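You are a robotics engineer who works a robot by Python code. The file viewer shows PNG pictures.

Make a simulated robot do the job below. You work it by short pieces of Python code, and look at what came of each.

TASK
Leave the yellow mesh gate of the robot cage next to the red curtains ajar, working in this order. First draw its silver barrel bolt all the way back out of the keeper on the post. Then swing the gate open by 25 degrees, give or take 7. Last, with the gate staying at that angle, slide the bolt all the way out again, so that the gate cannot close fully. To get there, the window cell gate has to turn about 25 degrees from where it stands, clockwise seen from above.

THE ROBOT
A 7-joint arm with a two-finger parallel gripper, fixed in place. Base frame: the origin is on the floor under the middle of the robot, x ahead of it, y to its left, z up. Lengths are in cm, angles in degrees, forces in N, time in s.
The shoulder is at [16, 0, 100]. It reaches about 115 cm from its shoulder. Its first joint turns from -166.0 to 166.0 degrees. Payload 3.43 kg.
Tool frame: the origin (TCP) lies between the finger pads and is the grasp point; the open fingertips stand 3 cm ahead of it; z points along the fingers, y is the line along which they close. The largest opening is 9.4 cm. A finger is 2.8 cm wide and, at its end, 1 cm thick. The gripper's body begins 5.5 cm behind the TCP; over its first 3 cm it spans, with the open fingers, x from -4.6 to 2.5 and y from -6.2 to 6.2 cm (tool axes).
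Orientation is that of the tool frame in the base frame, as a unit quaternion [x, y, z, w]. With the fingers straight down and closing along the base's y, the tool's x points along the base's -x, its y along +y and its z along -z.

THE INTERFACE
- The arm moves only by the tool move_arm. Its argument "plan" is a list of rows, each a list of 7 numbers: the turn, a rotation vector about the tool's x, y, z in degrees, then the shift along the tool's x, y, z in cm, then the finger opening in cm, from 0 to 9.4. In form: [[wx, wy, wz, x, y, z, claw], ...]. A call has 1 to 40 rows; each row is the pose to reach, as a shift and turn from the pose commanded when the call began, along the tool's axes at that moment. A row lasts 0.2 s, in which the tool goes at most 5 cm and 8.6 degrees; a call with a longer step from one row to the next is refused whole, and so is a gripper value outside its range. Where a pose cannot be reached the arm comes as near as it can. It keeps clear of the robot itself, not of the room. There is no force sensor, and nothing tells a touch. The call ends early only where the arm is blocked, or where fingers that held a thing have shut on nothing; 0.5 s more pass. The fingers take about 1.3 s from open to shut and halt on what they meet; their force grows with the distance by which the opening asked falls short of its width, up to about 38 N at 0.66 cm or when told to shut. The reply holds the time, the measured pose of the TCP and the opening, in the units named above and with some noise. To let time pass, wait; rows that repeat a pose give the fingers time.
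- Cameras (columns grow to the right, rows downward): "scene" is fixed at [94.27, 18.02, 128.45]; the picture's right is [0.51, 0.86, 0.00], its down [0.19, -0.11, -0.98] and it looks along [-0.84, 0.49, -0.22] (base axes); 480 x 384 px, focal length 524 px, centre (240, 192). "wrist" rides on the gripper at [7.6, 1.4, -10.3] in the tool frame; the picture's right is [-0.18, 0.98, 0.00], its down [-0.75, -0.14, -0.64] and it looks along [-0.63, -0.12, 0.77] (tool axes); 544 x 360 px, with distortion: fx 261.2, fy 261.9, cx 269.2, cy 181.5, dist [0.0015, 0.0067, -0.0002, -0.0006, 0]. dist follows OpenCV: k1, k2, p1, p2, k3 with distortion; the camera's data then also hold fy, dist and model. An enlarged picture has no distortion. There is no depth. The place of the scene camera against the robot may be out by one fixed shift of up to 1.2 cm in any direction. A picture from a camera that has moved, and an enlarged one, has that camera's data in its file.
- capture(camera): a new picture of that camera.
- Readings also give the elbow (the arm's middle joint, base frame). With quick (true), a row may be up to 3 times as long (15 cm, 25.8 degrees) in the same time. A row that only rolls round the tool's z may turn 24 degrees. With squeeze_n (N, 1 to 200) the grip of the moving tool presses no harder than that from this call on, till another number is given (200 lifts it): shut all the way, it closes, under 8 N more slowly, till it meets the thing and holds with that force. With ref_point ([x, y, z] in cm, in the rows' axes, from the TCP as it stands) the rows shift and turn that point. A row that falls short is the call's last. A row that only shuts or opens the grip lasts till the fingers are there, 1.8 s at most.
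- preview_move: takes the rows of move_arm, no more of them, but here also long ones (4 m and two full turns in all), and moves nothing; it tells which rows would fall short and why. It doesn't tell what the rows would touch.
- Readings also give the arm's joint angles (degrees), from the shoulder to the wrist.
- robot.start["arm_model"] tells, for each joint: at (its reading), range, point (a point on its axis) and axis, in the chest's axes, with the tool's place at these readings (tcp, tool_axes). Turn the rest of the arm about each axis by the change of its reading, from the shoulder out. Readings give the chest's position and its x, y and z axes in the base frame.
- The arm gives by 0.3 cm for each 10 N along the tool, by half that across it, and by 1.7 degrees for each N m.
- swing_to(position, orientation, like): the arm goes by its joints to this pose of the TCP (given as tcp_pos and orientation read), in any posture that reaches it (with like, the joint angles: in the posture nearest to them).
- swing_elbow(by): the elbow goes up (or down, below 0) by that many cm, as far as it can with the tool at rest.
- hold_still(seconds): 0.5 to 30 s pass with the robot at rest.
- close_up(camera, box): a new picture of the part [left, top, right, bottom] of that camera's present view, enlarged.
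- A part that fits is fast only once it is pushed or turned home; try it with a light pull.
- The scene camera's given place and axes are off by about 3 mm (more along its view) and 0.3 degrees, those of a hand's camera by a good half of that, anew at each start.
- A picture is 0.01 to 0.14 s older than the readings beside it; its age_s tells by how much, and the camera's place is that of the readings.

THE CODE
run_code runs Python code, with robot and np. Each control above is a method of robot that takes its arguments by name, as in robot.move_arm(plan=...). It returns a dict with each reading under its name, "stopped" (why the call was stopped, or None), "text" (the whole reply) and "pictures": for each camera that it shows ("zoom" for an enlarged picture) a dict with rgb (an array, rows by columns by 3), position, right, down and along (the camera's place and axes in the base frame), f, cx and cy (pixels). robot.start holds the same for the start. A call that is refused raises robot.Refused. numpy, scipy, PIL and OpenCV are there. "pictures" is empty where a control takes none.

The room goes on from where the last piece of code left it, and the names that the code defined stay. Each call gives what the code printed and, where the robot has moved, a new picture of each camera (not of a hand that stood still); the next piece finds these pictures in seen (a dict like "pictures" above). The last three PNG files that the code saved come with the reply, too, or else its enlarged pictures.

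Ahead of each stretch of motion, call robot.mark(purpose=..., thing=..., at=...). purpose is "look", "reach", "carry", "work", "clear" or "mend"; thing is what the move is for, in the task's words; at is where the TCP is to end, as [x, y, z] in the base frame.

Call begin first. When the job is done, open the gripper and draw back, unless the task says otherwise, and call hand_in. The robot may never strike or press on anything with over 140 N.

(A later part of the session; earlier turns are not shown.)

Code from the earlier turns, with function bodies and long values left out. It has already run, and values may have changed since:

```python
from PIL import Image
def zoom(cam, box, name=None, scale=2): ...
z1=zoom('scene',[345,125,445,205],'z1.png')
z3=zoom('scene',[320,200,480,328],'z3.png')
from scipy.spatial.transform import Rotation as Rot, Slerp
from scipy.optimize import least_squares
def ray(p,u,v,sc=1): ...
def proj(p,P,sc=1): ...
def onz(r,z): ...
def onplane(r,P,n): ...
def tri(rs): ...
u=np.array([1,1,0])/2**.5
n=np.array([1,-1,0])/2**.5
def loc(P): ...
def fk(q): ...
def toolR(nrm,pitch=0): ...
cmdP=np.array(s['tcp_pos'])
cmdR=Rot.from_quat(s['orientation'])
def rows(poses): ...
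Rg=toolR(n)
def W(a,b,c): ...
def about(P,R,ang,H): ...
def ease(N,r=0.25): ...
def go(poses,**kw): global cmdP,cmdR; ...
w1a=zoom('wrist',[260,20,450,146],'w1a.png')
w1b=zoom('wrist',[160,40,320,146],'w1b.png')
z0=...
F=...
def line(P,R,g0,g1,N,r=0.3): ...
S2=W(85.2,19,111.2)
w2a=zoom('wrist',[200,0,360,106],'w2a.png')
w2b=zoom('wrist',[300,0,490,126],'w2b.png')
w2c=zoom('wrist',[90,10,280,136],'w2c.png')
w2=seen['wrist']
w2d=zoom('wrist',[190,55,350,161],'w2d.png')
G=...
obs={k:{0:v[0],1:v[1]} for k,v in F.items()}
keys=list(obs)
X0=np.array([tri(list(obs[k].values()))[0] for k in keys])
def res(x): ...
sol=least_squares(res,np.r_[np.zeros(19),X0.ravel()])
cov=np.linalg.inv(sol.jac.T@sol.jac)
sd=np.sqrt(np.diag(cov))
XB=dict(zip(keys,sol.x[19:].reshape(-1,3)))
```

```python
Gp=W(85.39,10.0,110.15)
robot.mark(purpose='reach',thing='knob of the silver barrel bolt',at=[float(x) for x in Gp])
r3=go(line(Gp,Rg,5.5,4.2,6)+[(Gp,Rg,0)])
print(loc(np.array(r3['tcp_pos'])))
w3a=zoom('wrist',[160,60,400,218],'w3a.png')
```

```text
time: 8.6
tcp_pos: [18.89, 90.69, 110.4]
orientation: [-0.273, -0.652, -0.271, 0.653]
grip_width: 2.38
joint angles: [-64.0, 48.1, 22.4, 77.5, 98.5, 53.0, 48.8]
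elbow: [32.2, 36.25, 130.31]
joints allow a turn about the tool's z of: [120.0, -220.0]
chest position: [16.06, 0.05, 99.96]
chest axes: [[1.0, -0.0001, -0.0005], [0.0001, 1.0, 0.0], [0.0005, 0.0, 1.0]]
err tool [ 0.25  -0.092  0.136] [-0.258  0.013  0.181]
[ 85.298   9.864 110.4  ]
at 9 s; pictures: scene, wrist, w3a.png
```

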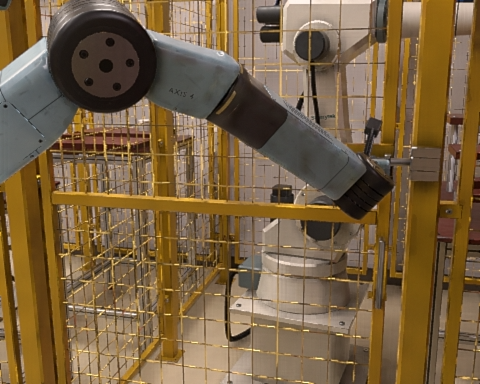

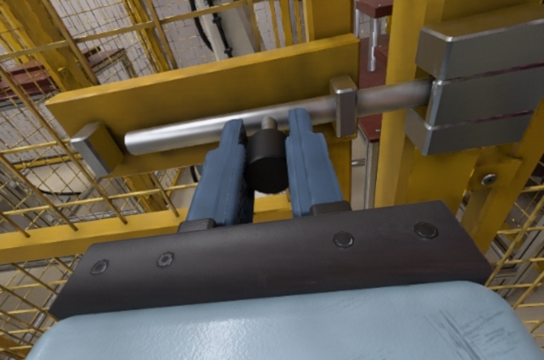

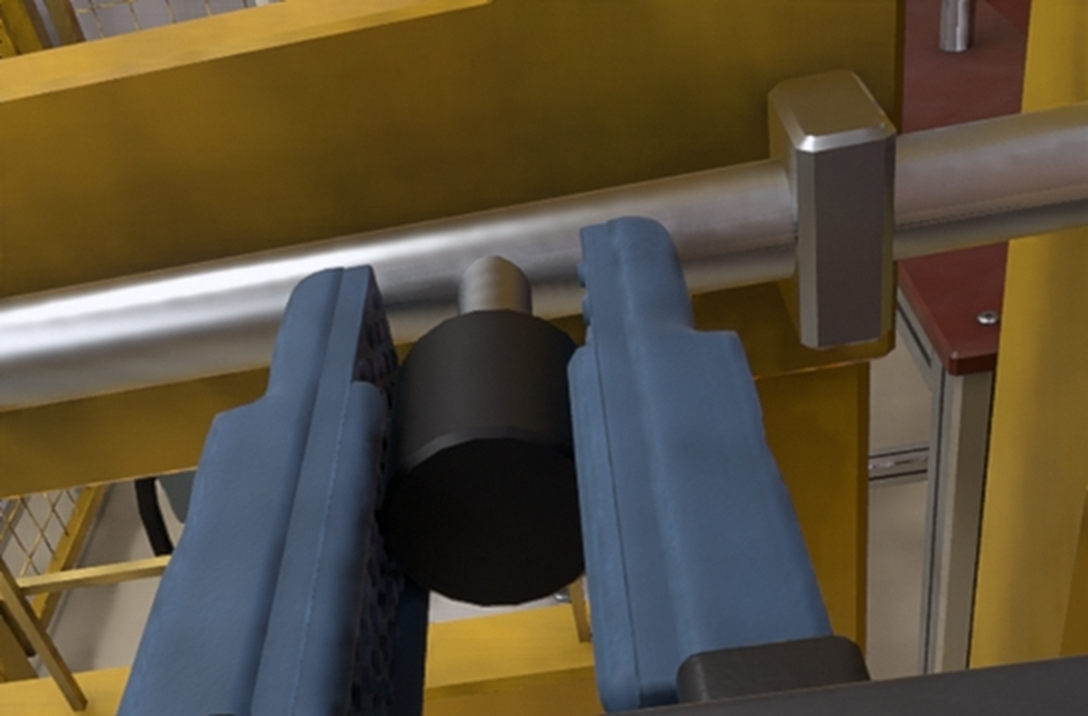

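```python
w3=seen['wrist']
robot.mark(purpose='work',thing='silver barrel bolt',at=[float(x) for x in Gp-5*u])
r4=go(line(Gp-2.3*u,Rg,0,0,4))
print(loc(np.array(r4['tcp_pos'])))
w4a=zoom('wrist',[300,30,540,188],'w4a.png')
w4b=zoom('wrist',[40,60,280,218],'w4b.png')
```

```text
time: 9.8
tcp_pos: [17.4, 88.98, 110.32]
orientation: [-0.272, -0.651, -0.271, 0.654]
grip_width: 2.38
joint angles: [-64.3, 46.0, 22.3, 81.7, 101.4, 53.1, 45.7]
elbow: [31.29, 35.51, 131.85]
joints allow a turn about the tool's z of: [120.0, -220.0]
chest position: [16.06, 0.06, 99.95]
chest axes: [[1.0, -0.0001, -0.0005], [0.0001, 1.0, -0.0002], [0.0005, 0.0002, 1.0]]
err tool [ 0.17  -0.054 -0.02 ] [-0.184  0.194  0.168]
[ 83.036  10.02  110.32 ]
at 10 s; pictures: scene, wrist, w4a.png, w4b.png
```

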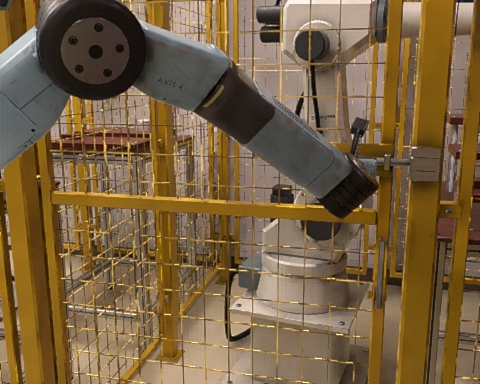

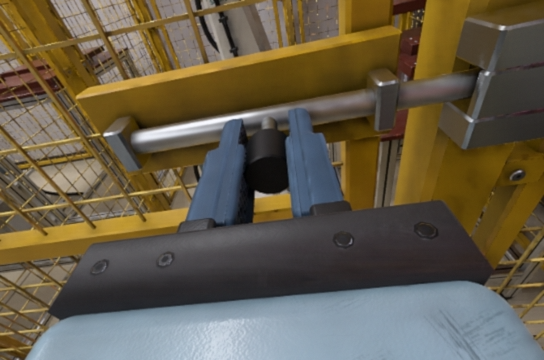

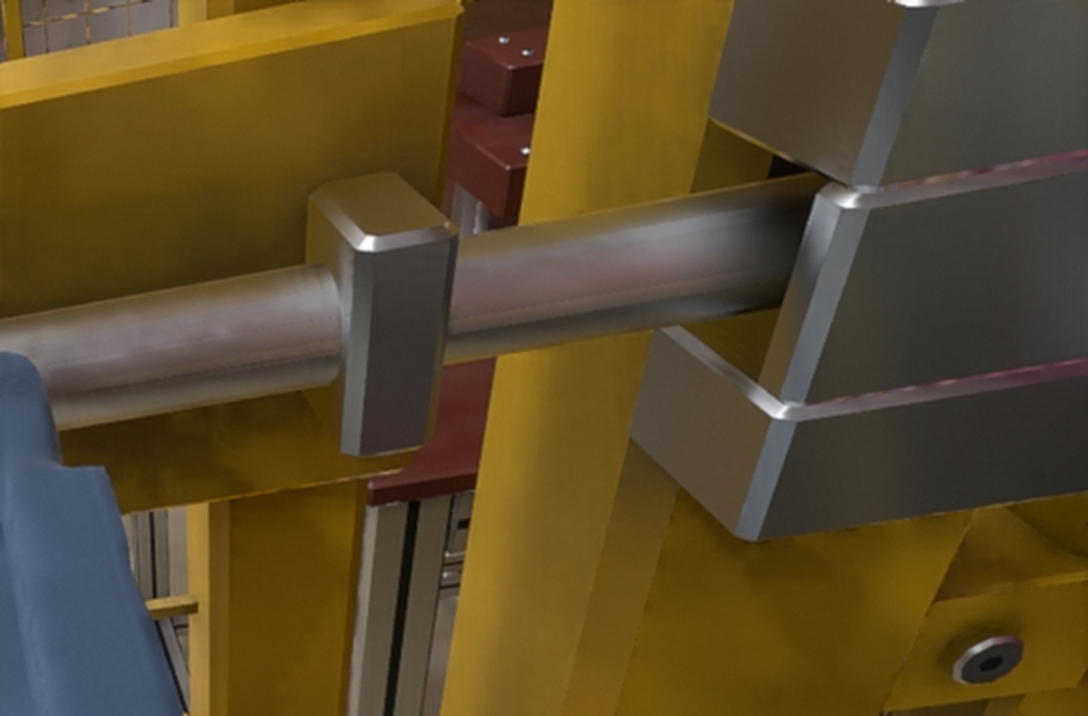

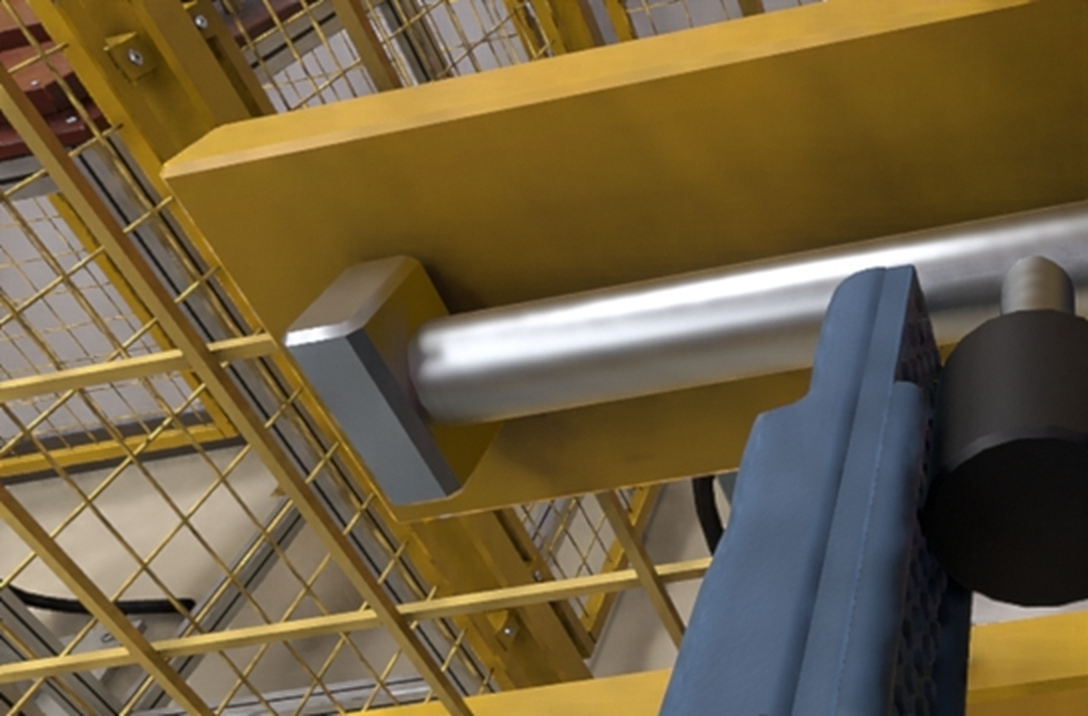

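```python
r5=go(line(Gp-4.7*u,Rg,0,0,4))
print(loc(np.array(r5['tcp_pos'])))
w5a=zoom('wrist',[304,30,544,188],'w5a.png')
w5b=zoom('wrist',[40,60,280,218],'w5b.png')
s5=zoom('scene',[345,125,445,205],'s5.png')
```

```text
time: 11.0
tcp_pos: [15.67, 87.21, 110.29]
orientation: [-0.273, -0.651, -0.272, 0.654]
grip_width: 2.38
joint angles: [-64.2, 44.2, 23.4, 85.8, 103.8, 52.6, 42.6]
elbow: [30.7, 34.62, 132.79]
joints allow a turn about the tool's z of: [130.0, -220.0]
chest position: [16.06, 0.06, 99.95]
chest axes: [[1.0, -0.0001, -0.0005], [0.0001, 1.0, 0.0], [0.0005, 0.0, 1.0]]
err tool [ 0.14  -0.129 -0.048] [-0.333  0.194  0.168]
[ 80.561  10.048 110.29 ]
at 11 s; pictures: scene, wrist, w5a.png, w5b.png, s5.png
```

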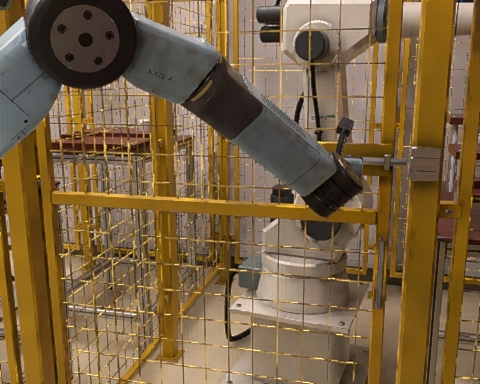

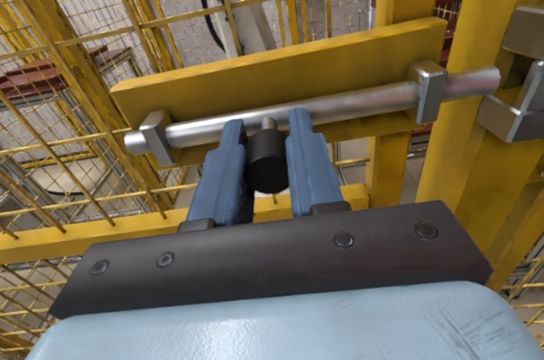

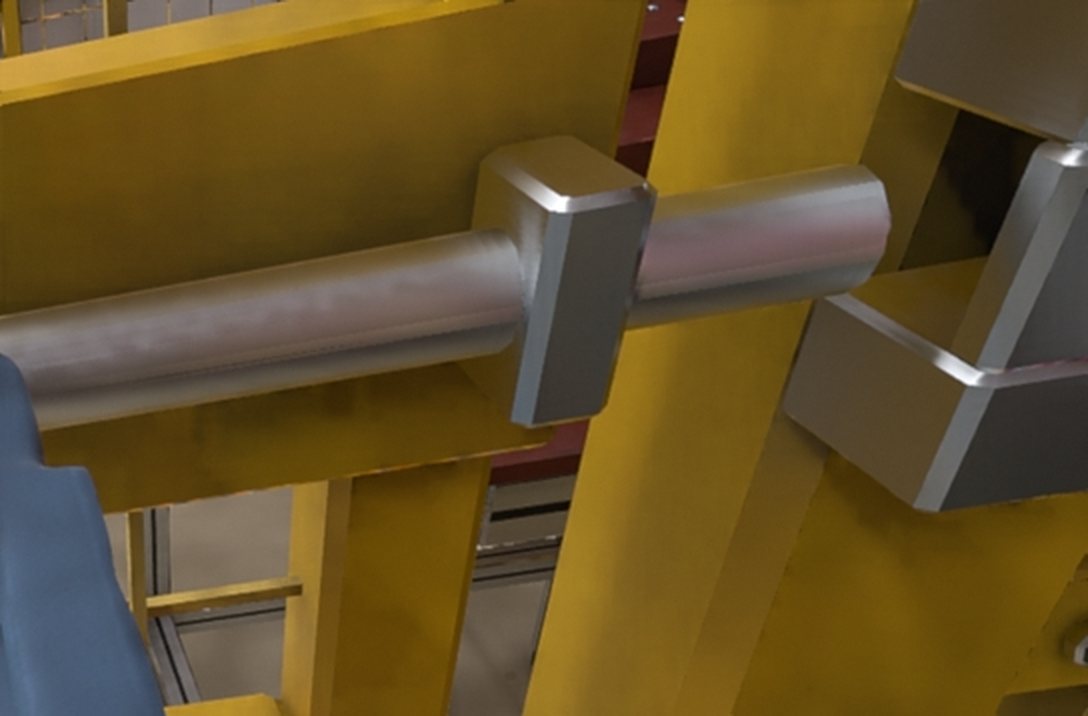

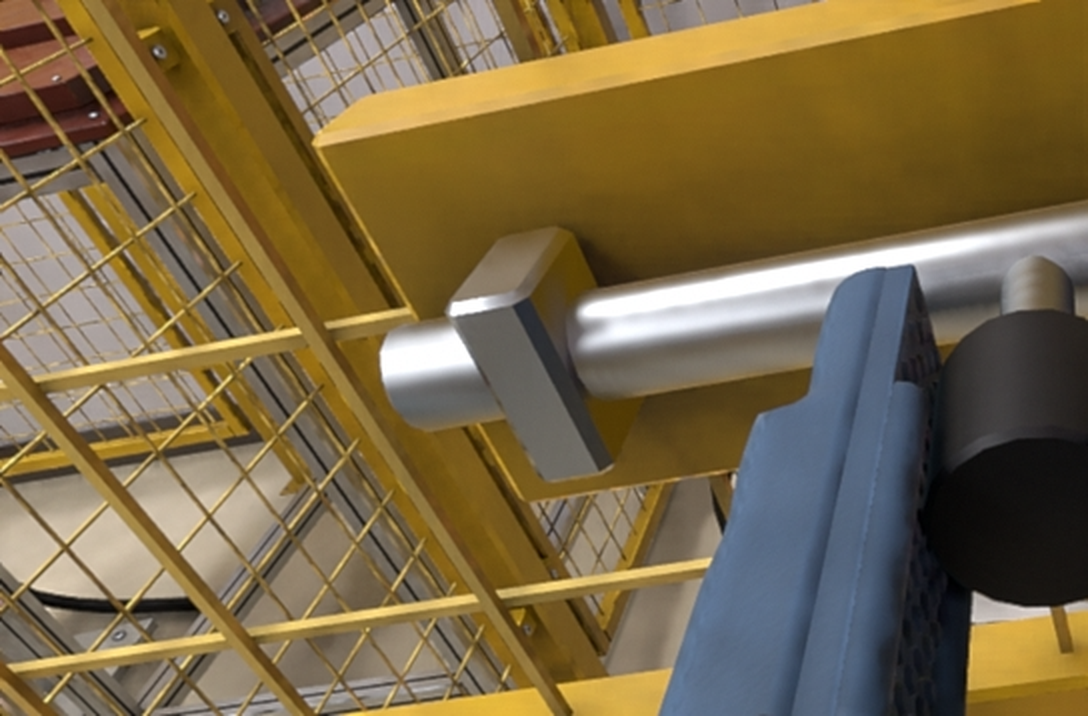

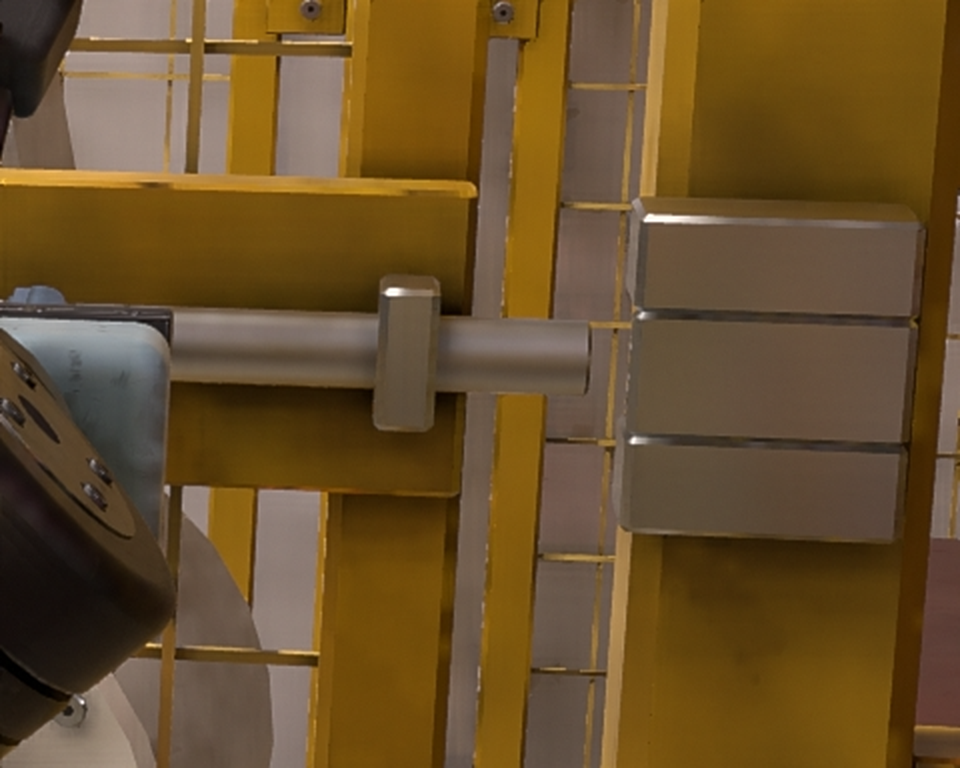

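```python
robot.mark(purpose='work',thing='silver barrel bolt',at=[float(x) for x in Gp-5.7*u])
r6=go(line(Gp-5.7*u,Rg,0,0,3))
print(loc(np.array(r6['tcp_pos'])))
s6=zoom('scene',[345,125,445,205],'s6.png')
```

```text
time: 12.1
tcp_pos: [14.95, 86.64, 110.35]
orientation: [-0.271, -0.652, -0.27, 0.655]
grip_width: 2.38
joint angles: [-64.1, 43.4, 23.8, 87.4, 104.8, 52.5, 41.4]
elbow: [30.5, 34.03, 133.5]
joints allow a turn about the tool's z of: [130.0, -220.0]
chest position: [16.06, 0.06, 99.96]
chest axes: [[1.0, 0.0, -0.0005], [0.0, 1.0, -0.0001], [0.0005, 0.0001, 1.0]]
err tool [ 0.2   -0.041  0.058] [0.028 0.194 0.168]
[ 79.649   9.942 110.35 ]
at 12 s; pictures: scene, wrist, s6.png
```

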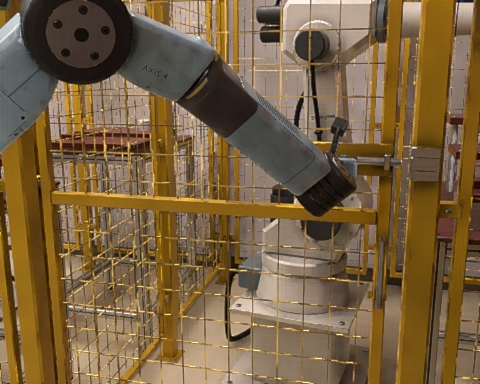

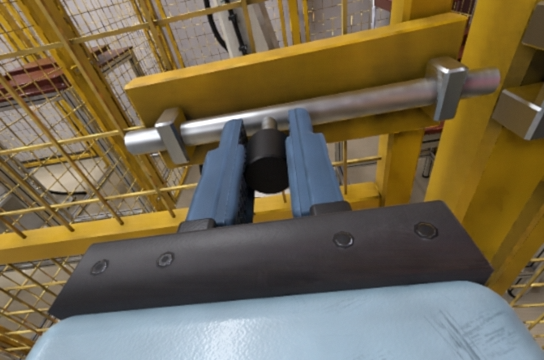

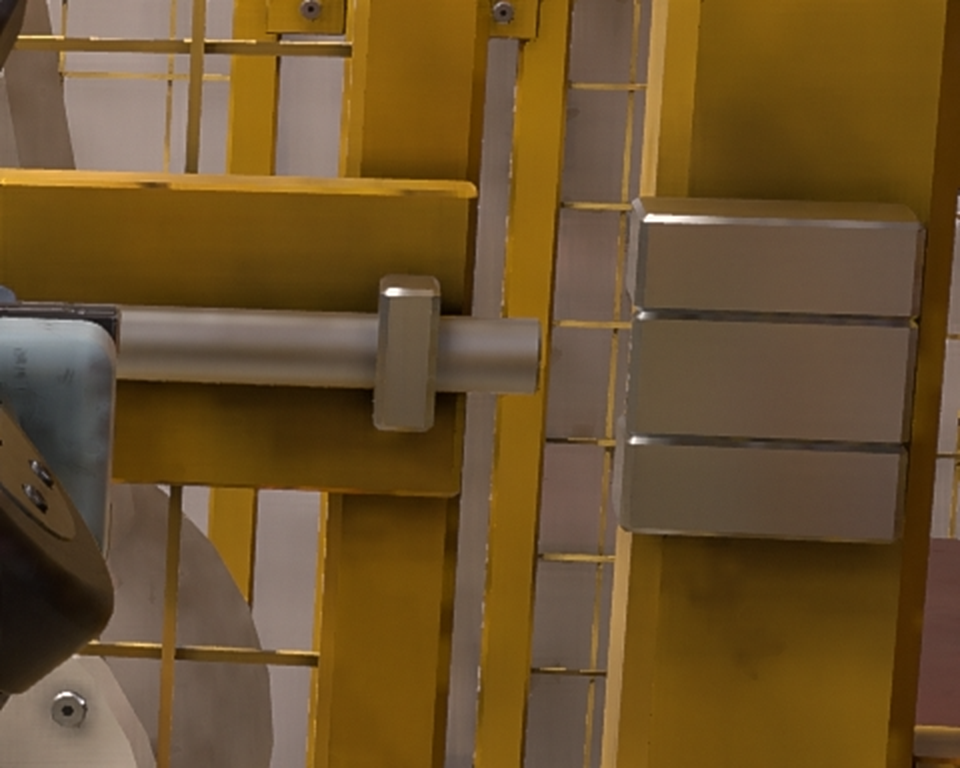

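```python
robot.mark(purpose='work',thing='silver barrel bolt',at=[float(x) for x in Gp-6.7*u])
r7=go(line(Gp-6.7*u,Rg,0,0,3))
print(loc(np.array(r7['tcp_pos'])))
s7=zoom('scene',[345,125,445,205],'s7.png')
```

```text
time: 13.0
tcp_pos: [14.84, 86.09, 110.41]
orientation: [-0.274, -0.651, -0.273, 0.653]
grip_width: 2.38
joint angles: [-63.9, 42.9, 24.0, 88.4, 105.4, 52.4, 40.6]
elbow: [30.43, 33.71, 133.6]
joints allow a turn about the tool's z of: [130.0, -220.0]
chest position: [16.1, 0.16, 99.8]
chest axes: [[1.0, 0.0, -0.0011], [0.0, 1.0, -0.0005], [0.0011, 0.0005, 1.0]]
err tool [ 0.26   0.492 -0.253] [-0.514  0.119  0.137]
[ 79.182  10.253 110.41 ]
at 13 s; pictures: scene, wrist, s7.png
```

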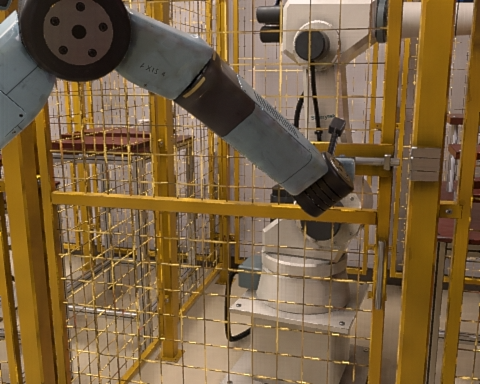

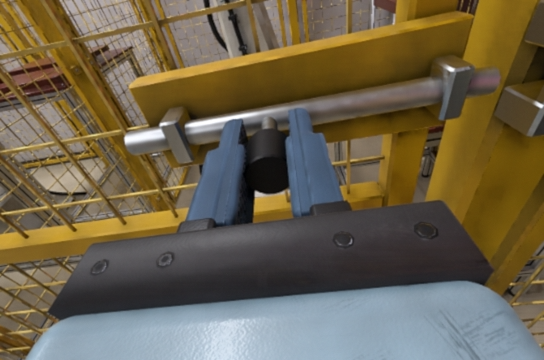

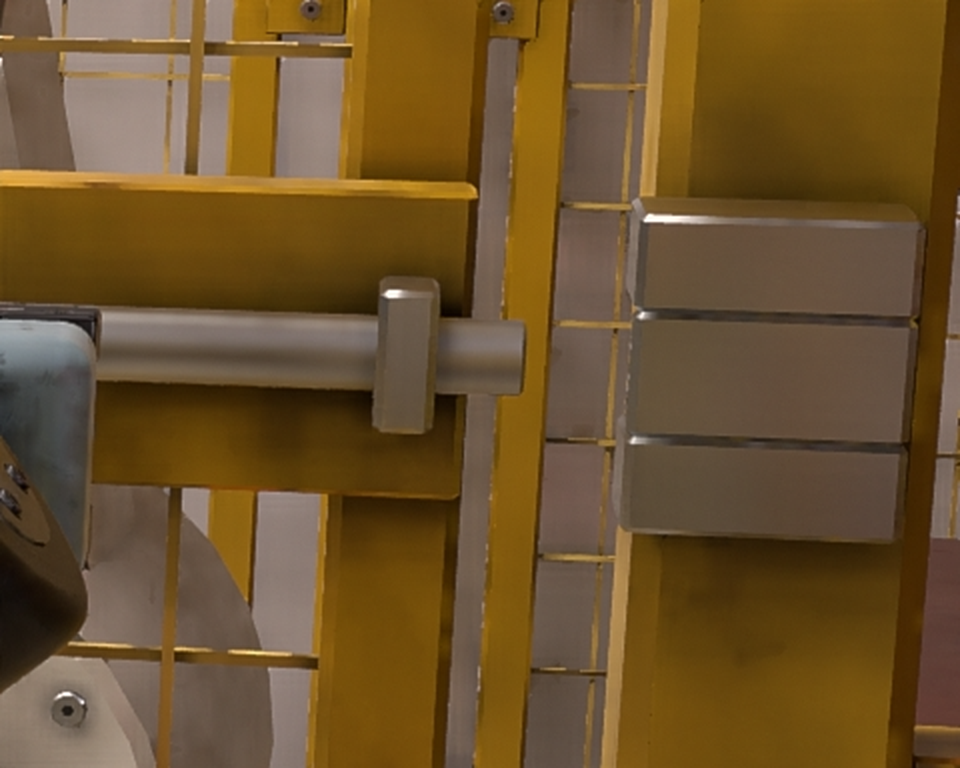

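```python
w7=seen['wrist']
w7a=zoom('wrist',[304,10,544,168])
w7b=zoom('wrist',[100,60,340,218])
H=W(5.5,2.0,0)
N=10
es=ease(N,0.35)
poses=[]
for i,e in enumerate(es):
    d=6.1+0.6*max(0,1-(i+1)/2)
    poses.append((*about(Gp-d*u,Rg,12*e,H),0))
robot.mark(purpose='work',thing='yellow mesh gate',at=[float(x) for x in about(Gp-6.1*u,Rg,25,H)[0]])
r8=go(poses)
w8a=zoom('wrist',[304,10,544,168])
w8b=zoom('wrist',[100,60,340,218])
Image.fromarray(np.vstack([np.hstack([w7b['rgb'],w7a['rgb']]),np.hstack([w8b['rgb'],w8a['rgb']])])).save('cmp8.png')
```

```text
time: 15.5
tcp_pos: [22.95, 73.22, 110.28]
orientation: [-0.337, -0.62, -0.339, 0.622]
grip_width: 2.38
joint angles: [-54.4, 30.1, 22.5, 112.3, 119.7, 58.1, 26.6]
elbow: [31.4, 24.1, 141.12]
joints allow a turn about the tool's z of: [230.0, -210.0]
chest position: [15.9, -0.05, 99.85]
chest axes: [[1.0, 0.0, -0.0003], [0.0, 1.0, -0.0001], [0.0003, 0.0001, 1.0]]
err tool [ 0.13  -0.21   0.036] [-0.117  0.22  -0.065]
at 16 s; pictures: scene, wrist, cmp8.png
```

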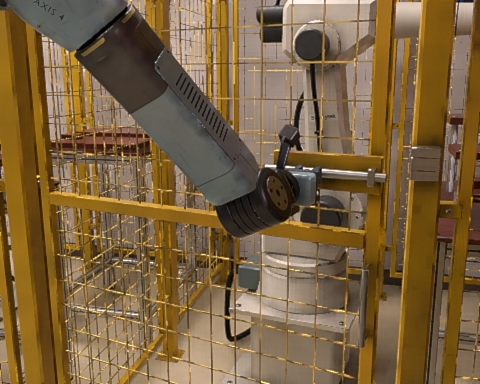

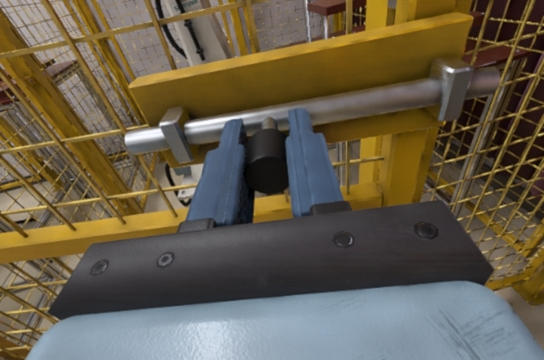

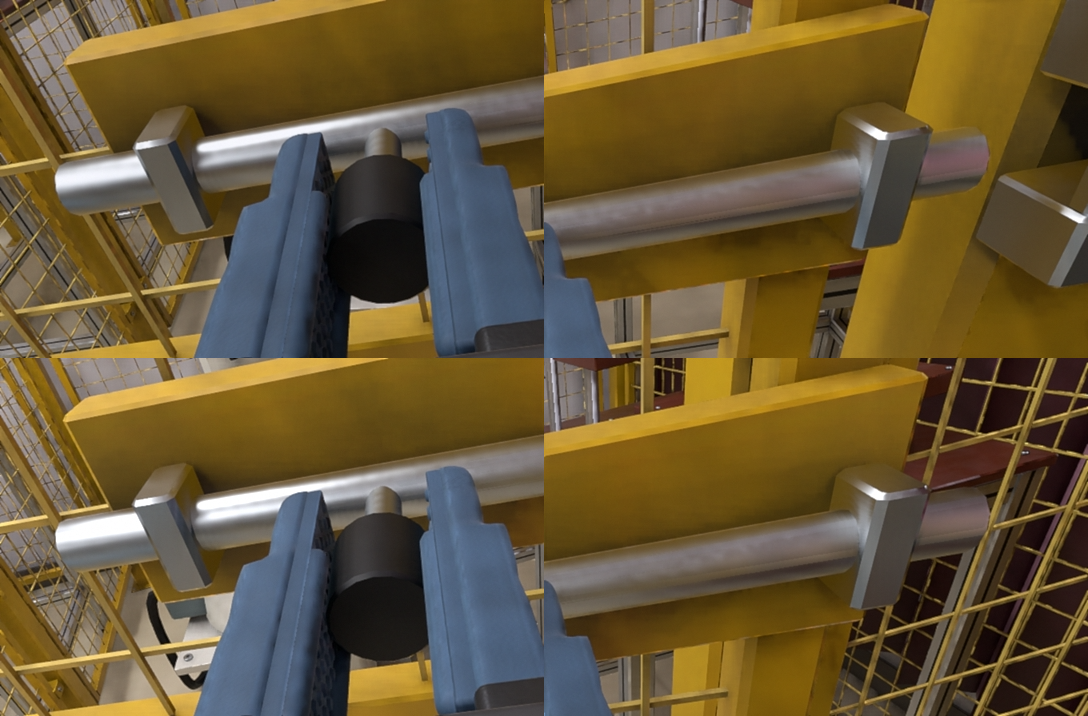

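```python
H2=W(5.8,1.2,0)
Pa,Ra=cmdP.copy(),cmdR
poses=[(*about(Pa,Ra,13*e,H2),0) for e in ease(10,0.35)]
print(robot.preview_move(plan=rows(poses))['text'])
robot.mark(purpose='work',thing='yellow mesh gate',at=[float(x) for x in poses[-1][0]])
r9=go(poses)
w9a=zoom('wrist',[304,10,544,168])
w9b=zoom('wrist',[100,60,340,218])
Image.fromarray(np.vstack([np.hstack([w7b['rgb'],w7a['rgb']]),np.hstack([w9b['rgb'],w9a['rgb']])])).save('cmp9.png')
s9=zoom('scene',[200,140,400,300],'s9.png')
```

```text
every row is in reach
time: 17.9
tcp_pos: [28.58, 57.43, 110.38]
orientation: [-0.406, -0.577, -0.407, 0.58]
grip_width: 2.38
joint angles: [-45.1, 16.5, 19.8, 135.1, 129.1, 66.6, 18.6]
elbow: [27.55, 13.82, 146.74]
joints allow a turn about the tool's z of: [160.0, -190.0]
chest position: [15.9, -0.05, 99.85]
chest axes: [[1.0, 0.0, -0.0003], [0.0, 1.0, 0.0], [0.0003, 0.0, 1.0]]
err tool [ 0.23  -0.221  0.022] [-0.19   0.246  0.073]
at 18 s; pictures: scene, wrist, cmp9.png, s9.png
```

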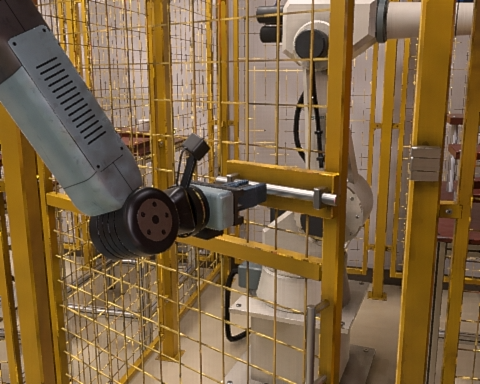

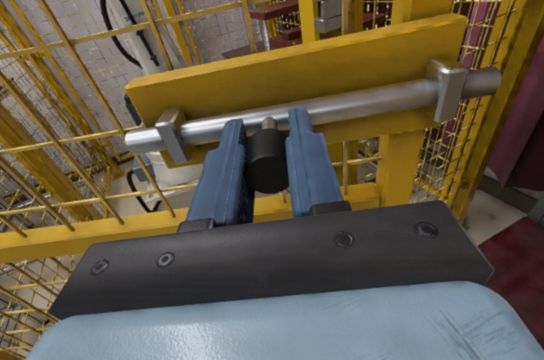

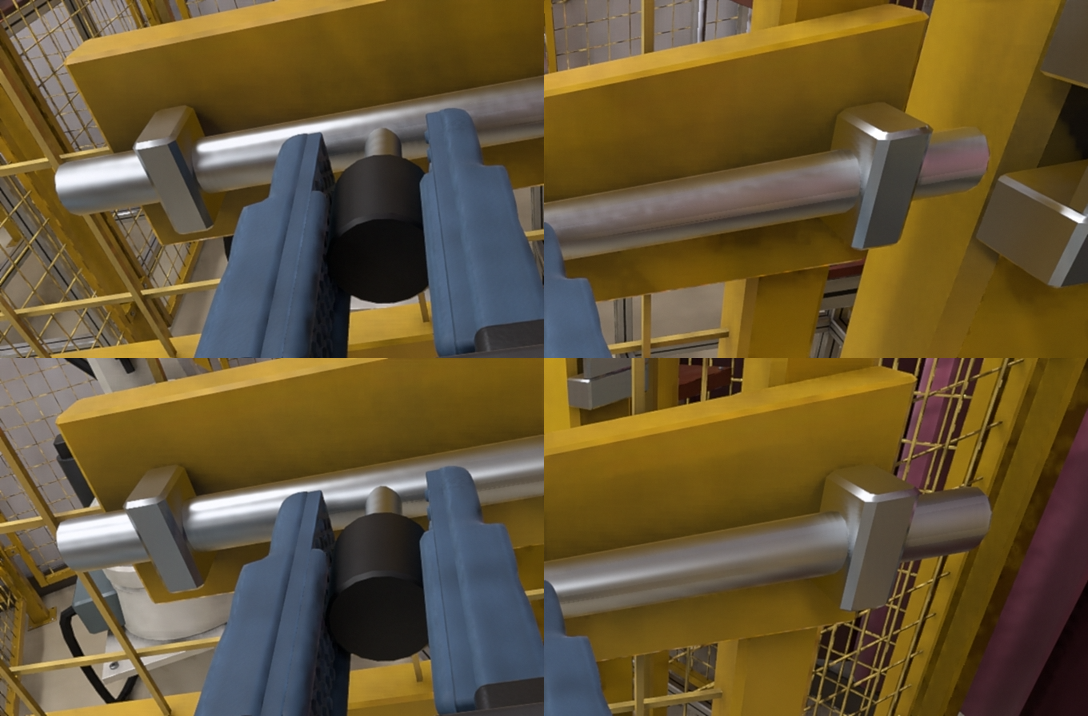

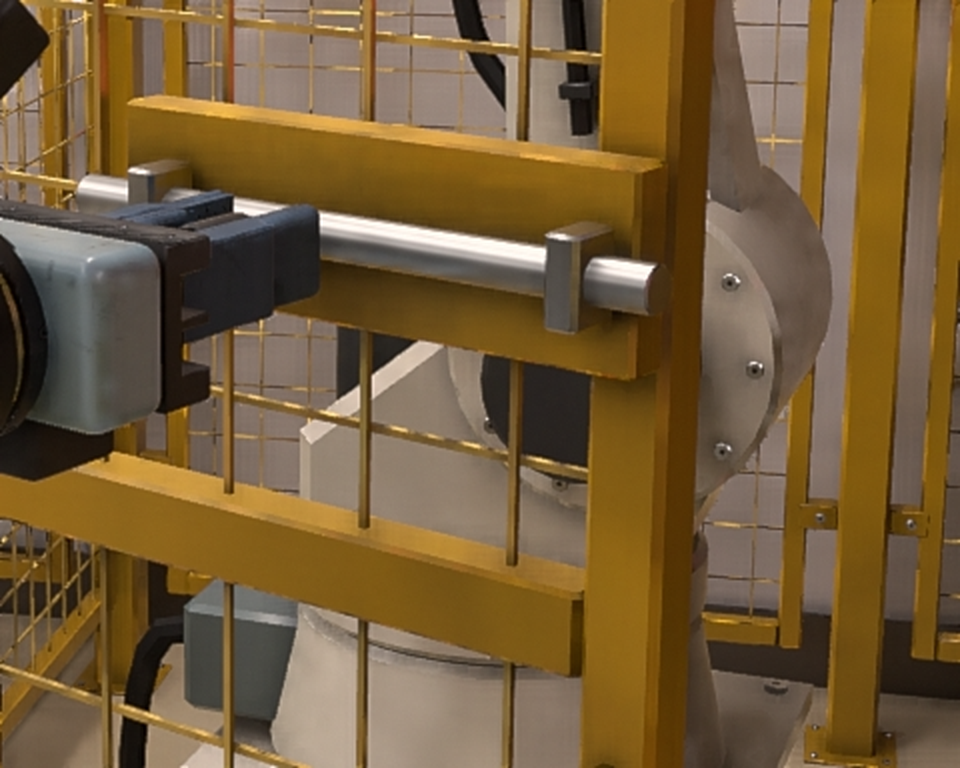

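```python
c0=sol.x[:6]
def sray(p,a,b,sc=2):
    o,d=ray(p,a,b,sc);return o+c0[:3],Rot.from_rotvec(np.radians(c0[3:])).apply(d)
def ang(P,Q):
    a=(P-H2);b=(Q-H2);return np.degrees(np.arctan2(a[1],a[0])-np.arctan2(b[1],b[0]))
TR=onz(sray(s9,636,171),113.48);TL=onz(sray(s9,129,104),113.48)
a1,a2=ang(XB['plateTR'],TR),ang(XB['plateTL'],TL)
print(a1,a2,45-np.degrees(np.arctan2(*(TR-TL)[[1,0]])))
u2=cmdR.apply([0,1,0]);n2=cmdR.apply([0,0,-1]);Pb,Rb=cmdP.copy(),cmdR
if abs(a1-25)<2.5:
    robot.mark(purpose='work',thing='silver barrel bolt',at=[float(x) for x in Pb+6.15*u2])
    r10=go(line(Pb+6.15*u2,Rb,0,0,8,0.4))
    w10a=zoom('wrist',[160,60,400,218])
    Image.fromarray(np.vstack([w3a['rgb'],w10a['rgb']])).resize((816,1074),Image.LANCZOS).save('cmp10.png')
    s10=zoom('scene',[200,140,400,300],'s10.png')
```

```text
24.770249508557225 24.824760602912995 24.55506043268658
time: 19.7
tcp_pos: [34.0, 59.57, 110.33]
orientation: [-0.406, -0.577, -0.406, 0.581]
grip_width: 2.38
joint angles: [-43.7, 19.9, 16.5, 128.9, 122.8, 66.8, 23.1]
elbow: [30.12, 15.27, 145.27]
joints allow a turn about the tool's z of: [150.0, -200.0]
chest position: [15.85, -0.07, 99.86]
chest axes: [[1.0, 0.0, 0.0002], [0.0, 1.0, 0.0001], [-0.0002, -0.0001, 1.0]]
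err tool [ 0.18  -0.546  0.179] [-0.077  0.265  0.186]
at 20 s; pictures: scene, wrist, cmp10.png, s10.png
```

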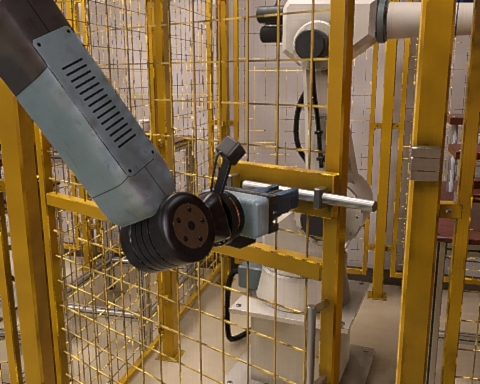

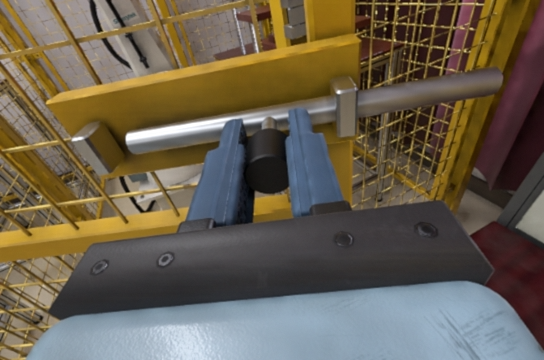

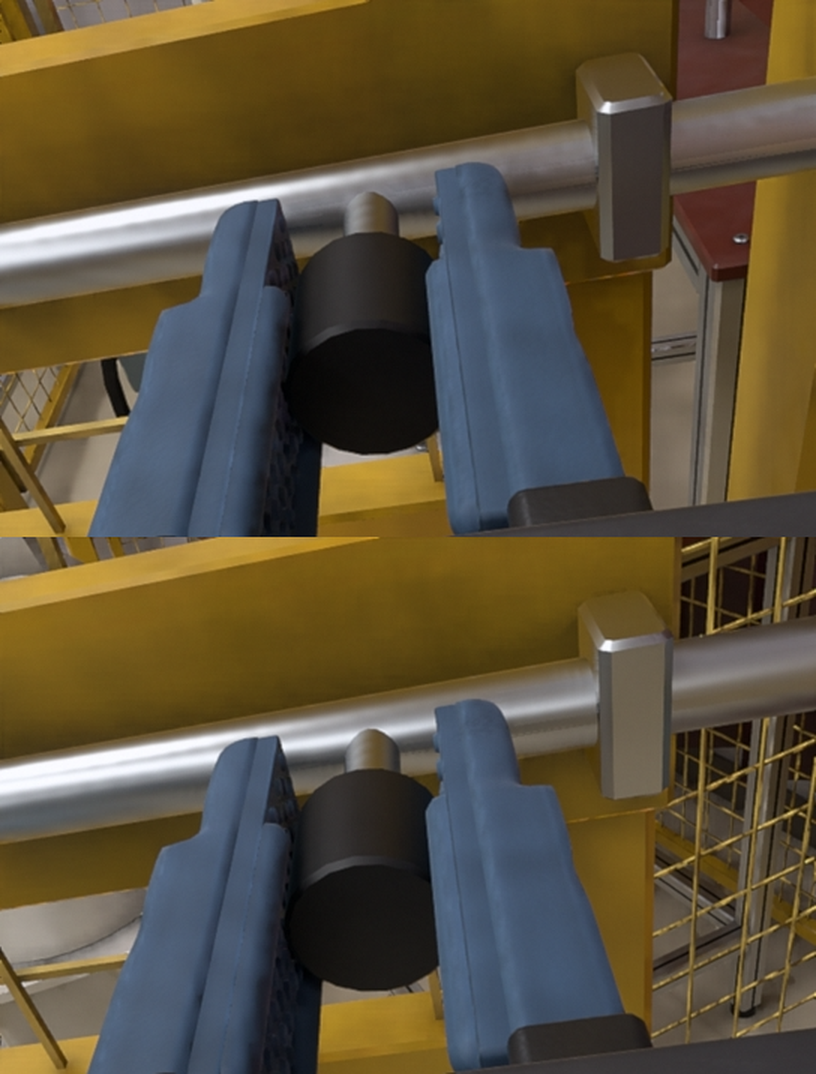

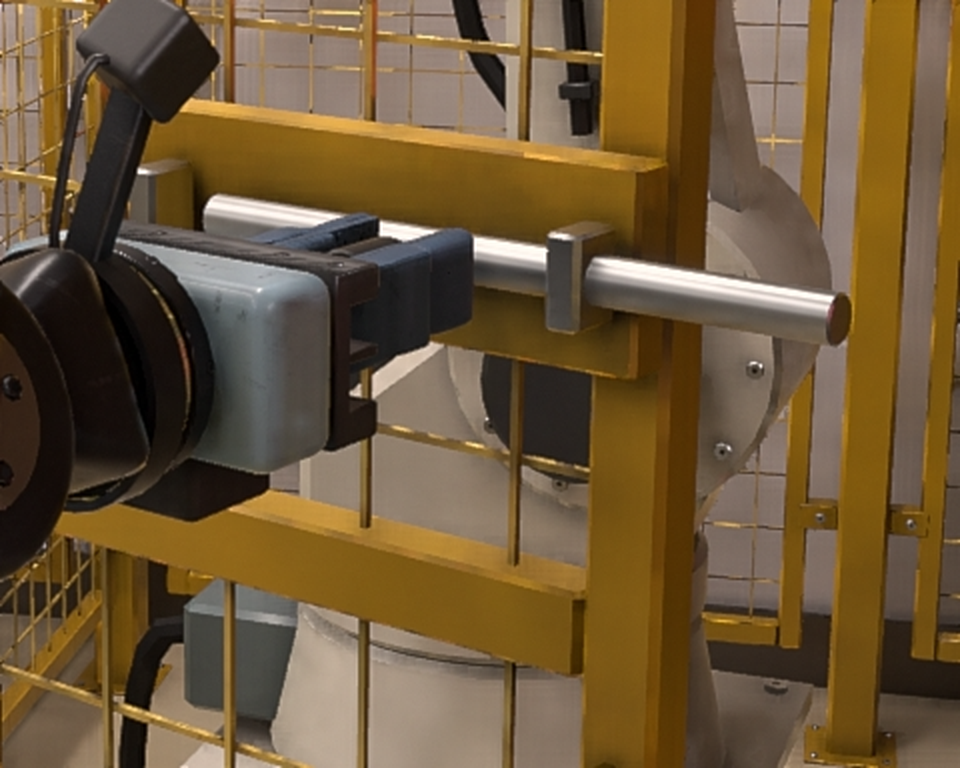

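```python
Pe=cmdP+11*n2
poses=[(cmdP.copy(),cmdR,5.0)]+line(Pe,cmdR,5.0,5.0,6,0.4)
pv=robot.preview_move(plan=rows(poses));print(pv['text'])
if 'every row' in pv['text']:
    robot.mark(purpose='clear',thing='silver barrel bolt',at=[float(x) for x in Pe])
    r11=go(poses)
    import time; time.sleep(2)
    s11=zoom('scene',[200,140,400,300],'s11.png')
```

```text
every row is in reach
time: 21.9
tcp_pos: [38.3, 49.23, 110.33]
orientation: [-0.405, -0.578, -0.404, 0.582]
grip_width: 4.98
joint angles: [-34.6, 15.2, 12.3, 136.5, 112.3, 75.4, 25.2]
elbow: [29.95, 10.38, 146.97]
joints allow a turn about the tool's z of: [150.0, -200.0]
chest position: [15.92, -0.05, 99.85]
chest axes: [[1.0, 0.0, -0.0005], [0.0, 1.0, 0.0], [0.0005, 0.0, 1.0]]
err tool [ 0.18  -0.042 -0.008] [0.215 0.219 0.252]
at 22 s; pictures: scene, wrist, s11.png
```

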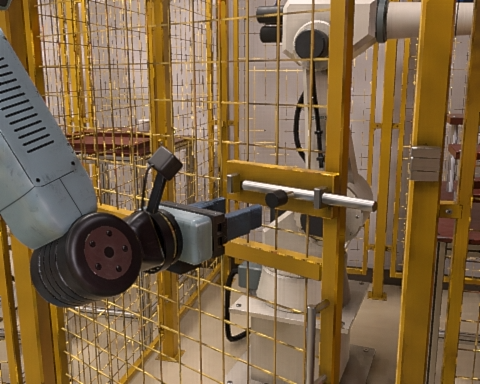

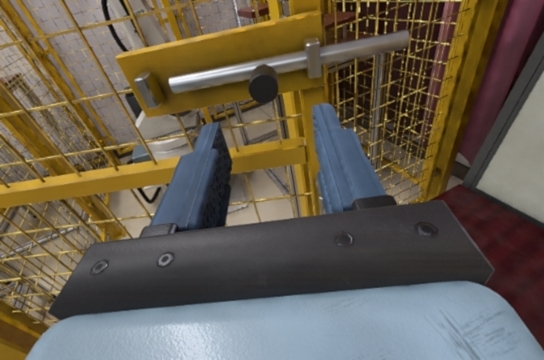

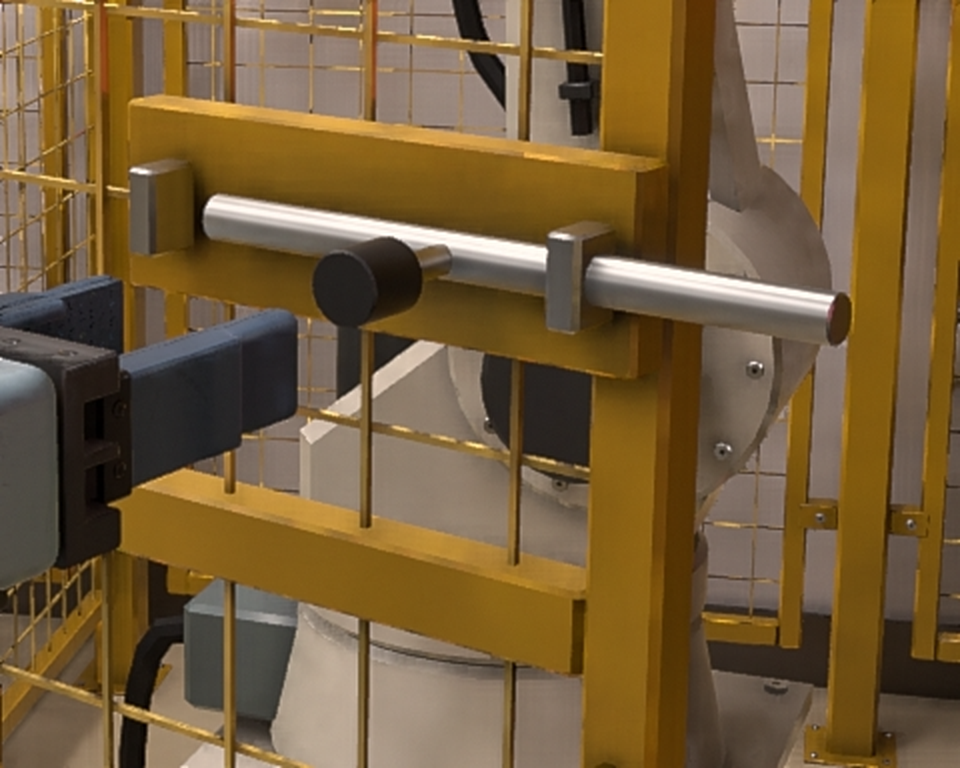

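Request:
hand_in()

```text
Handed in.
```

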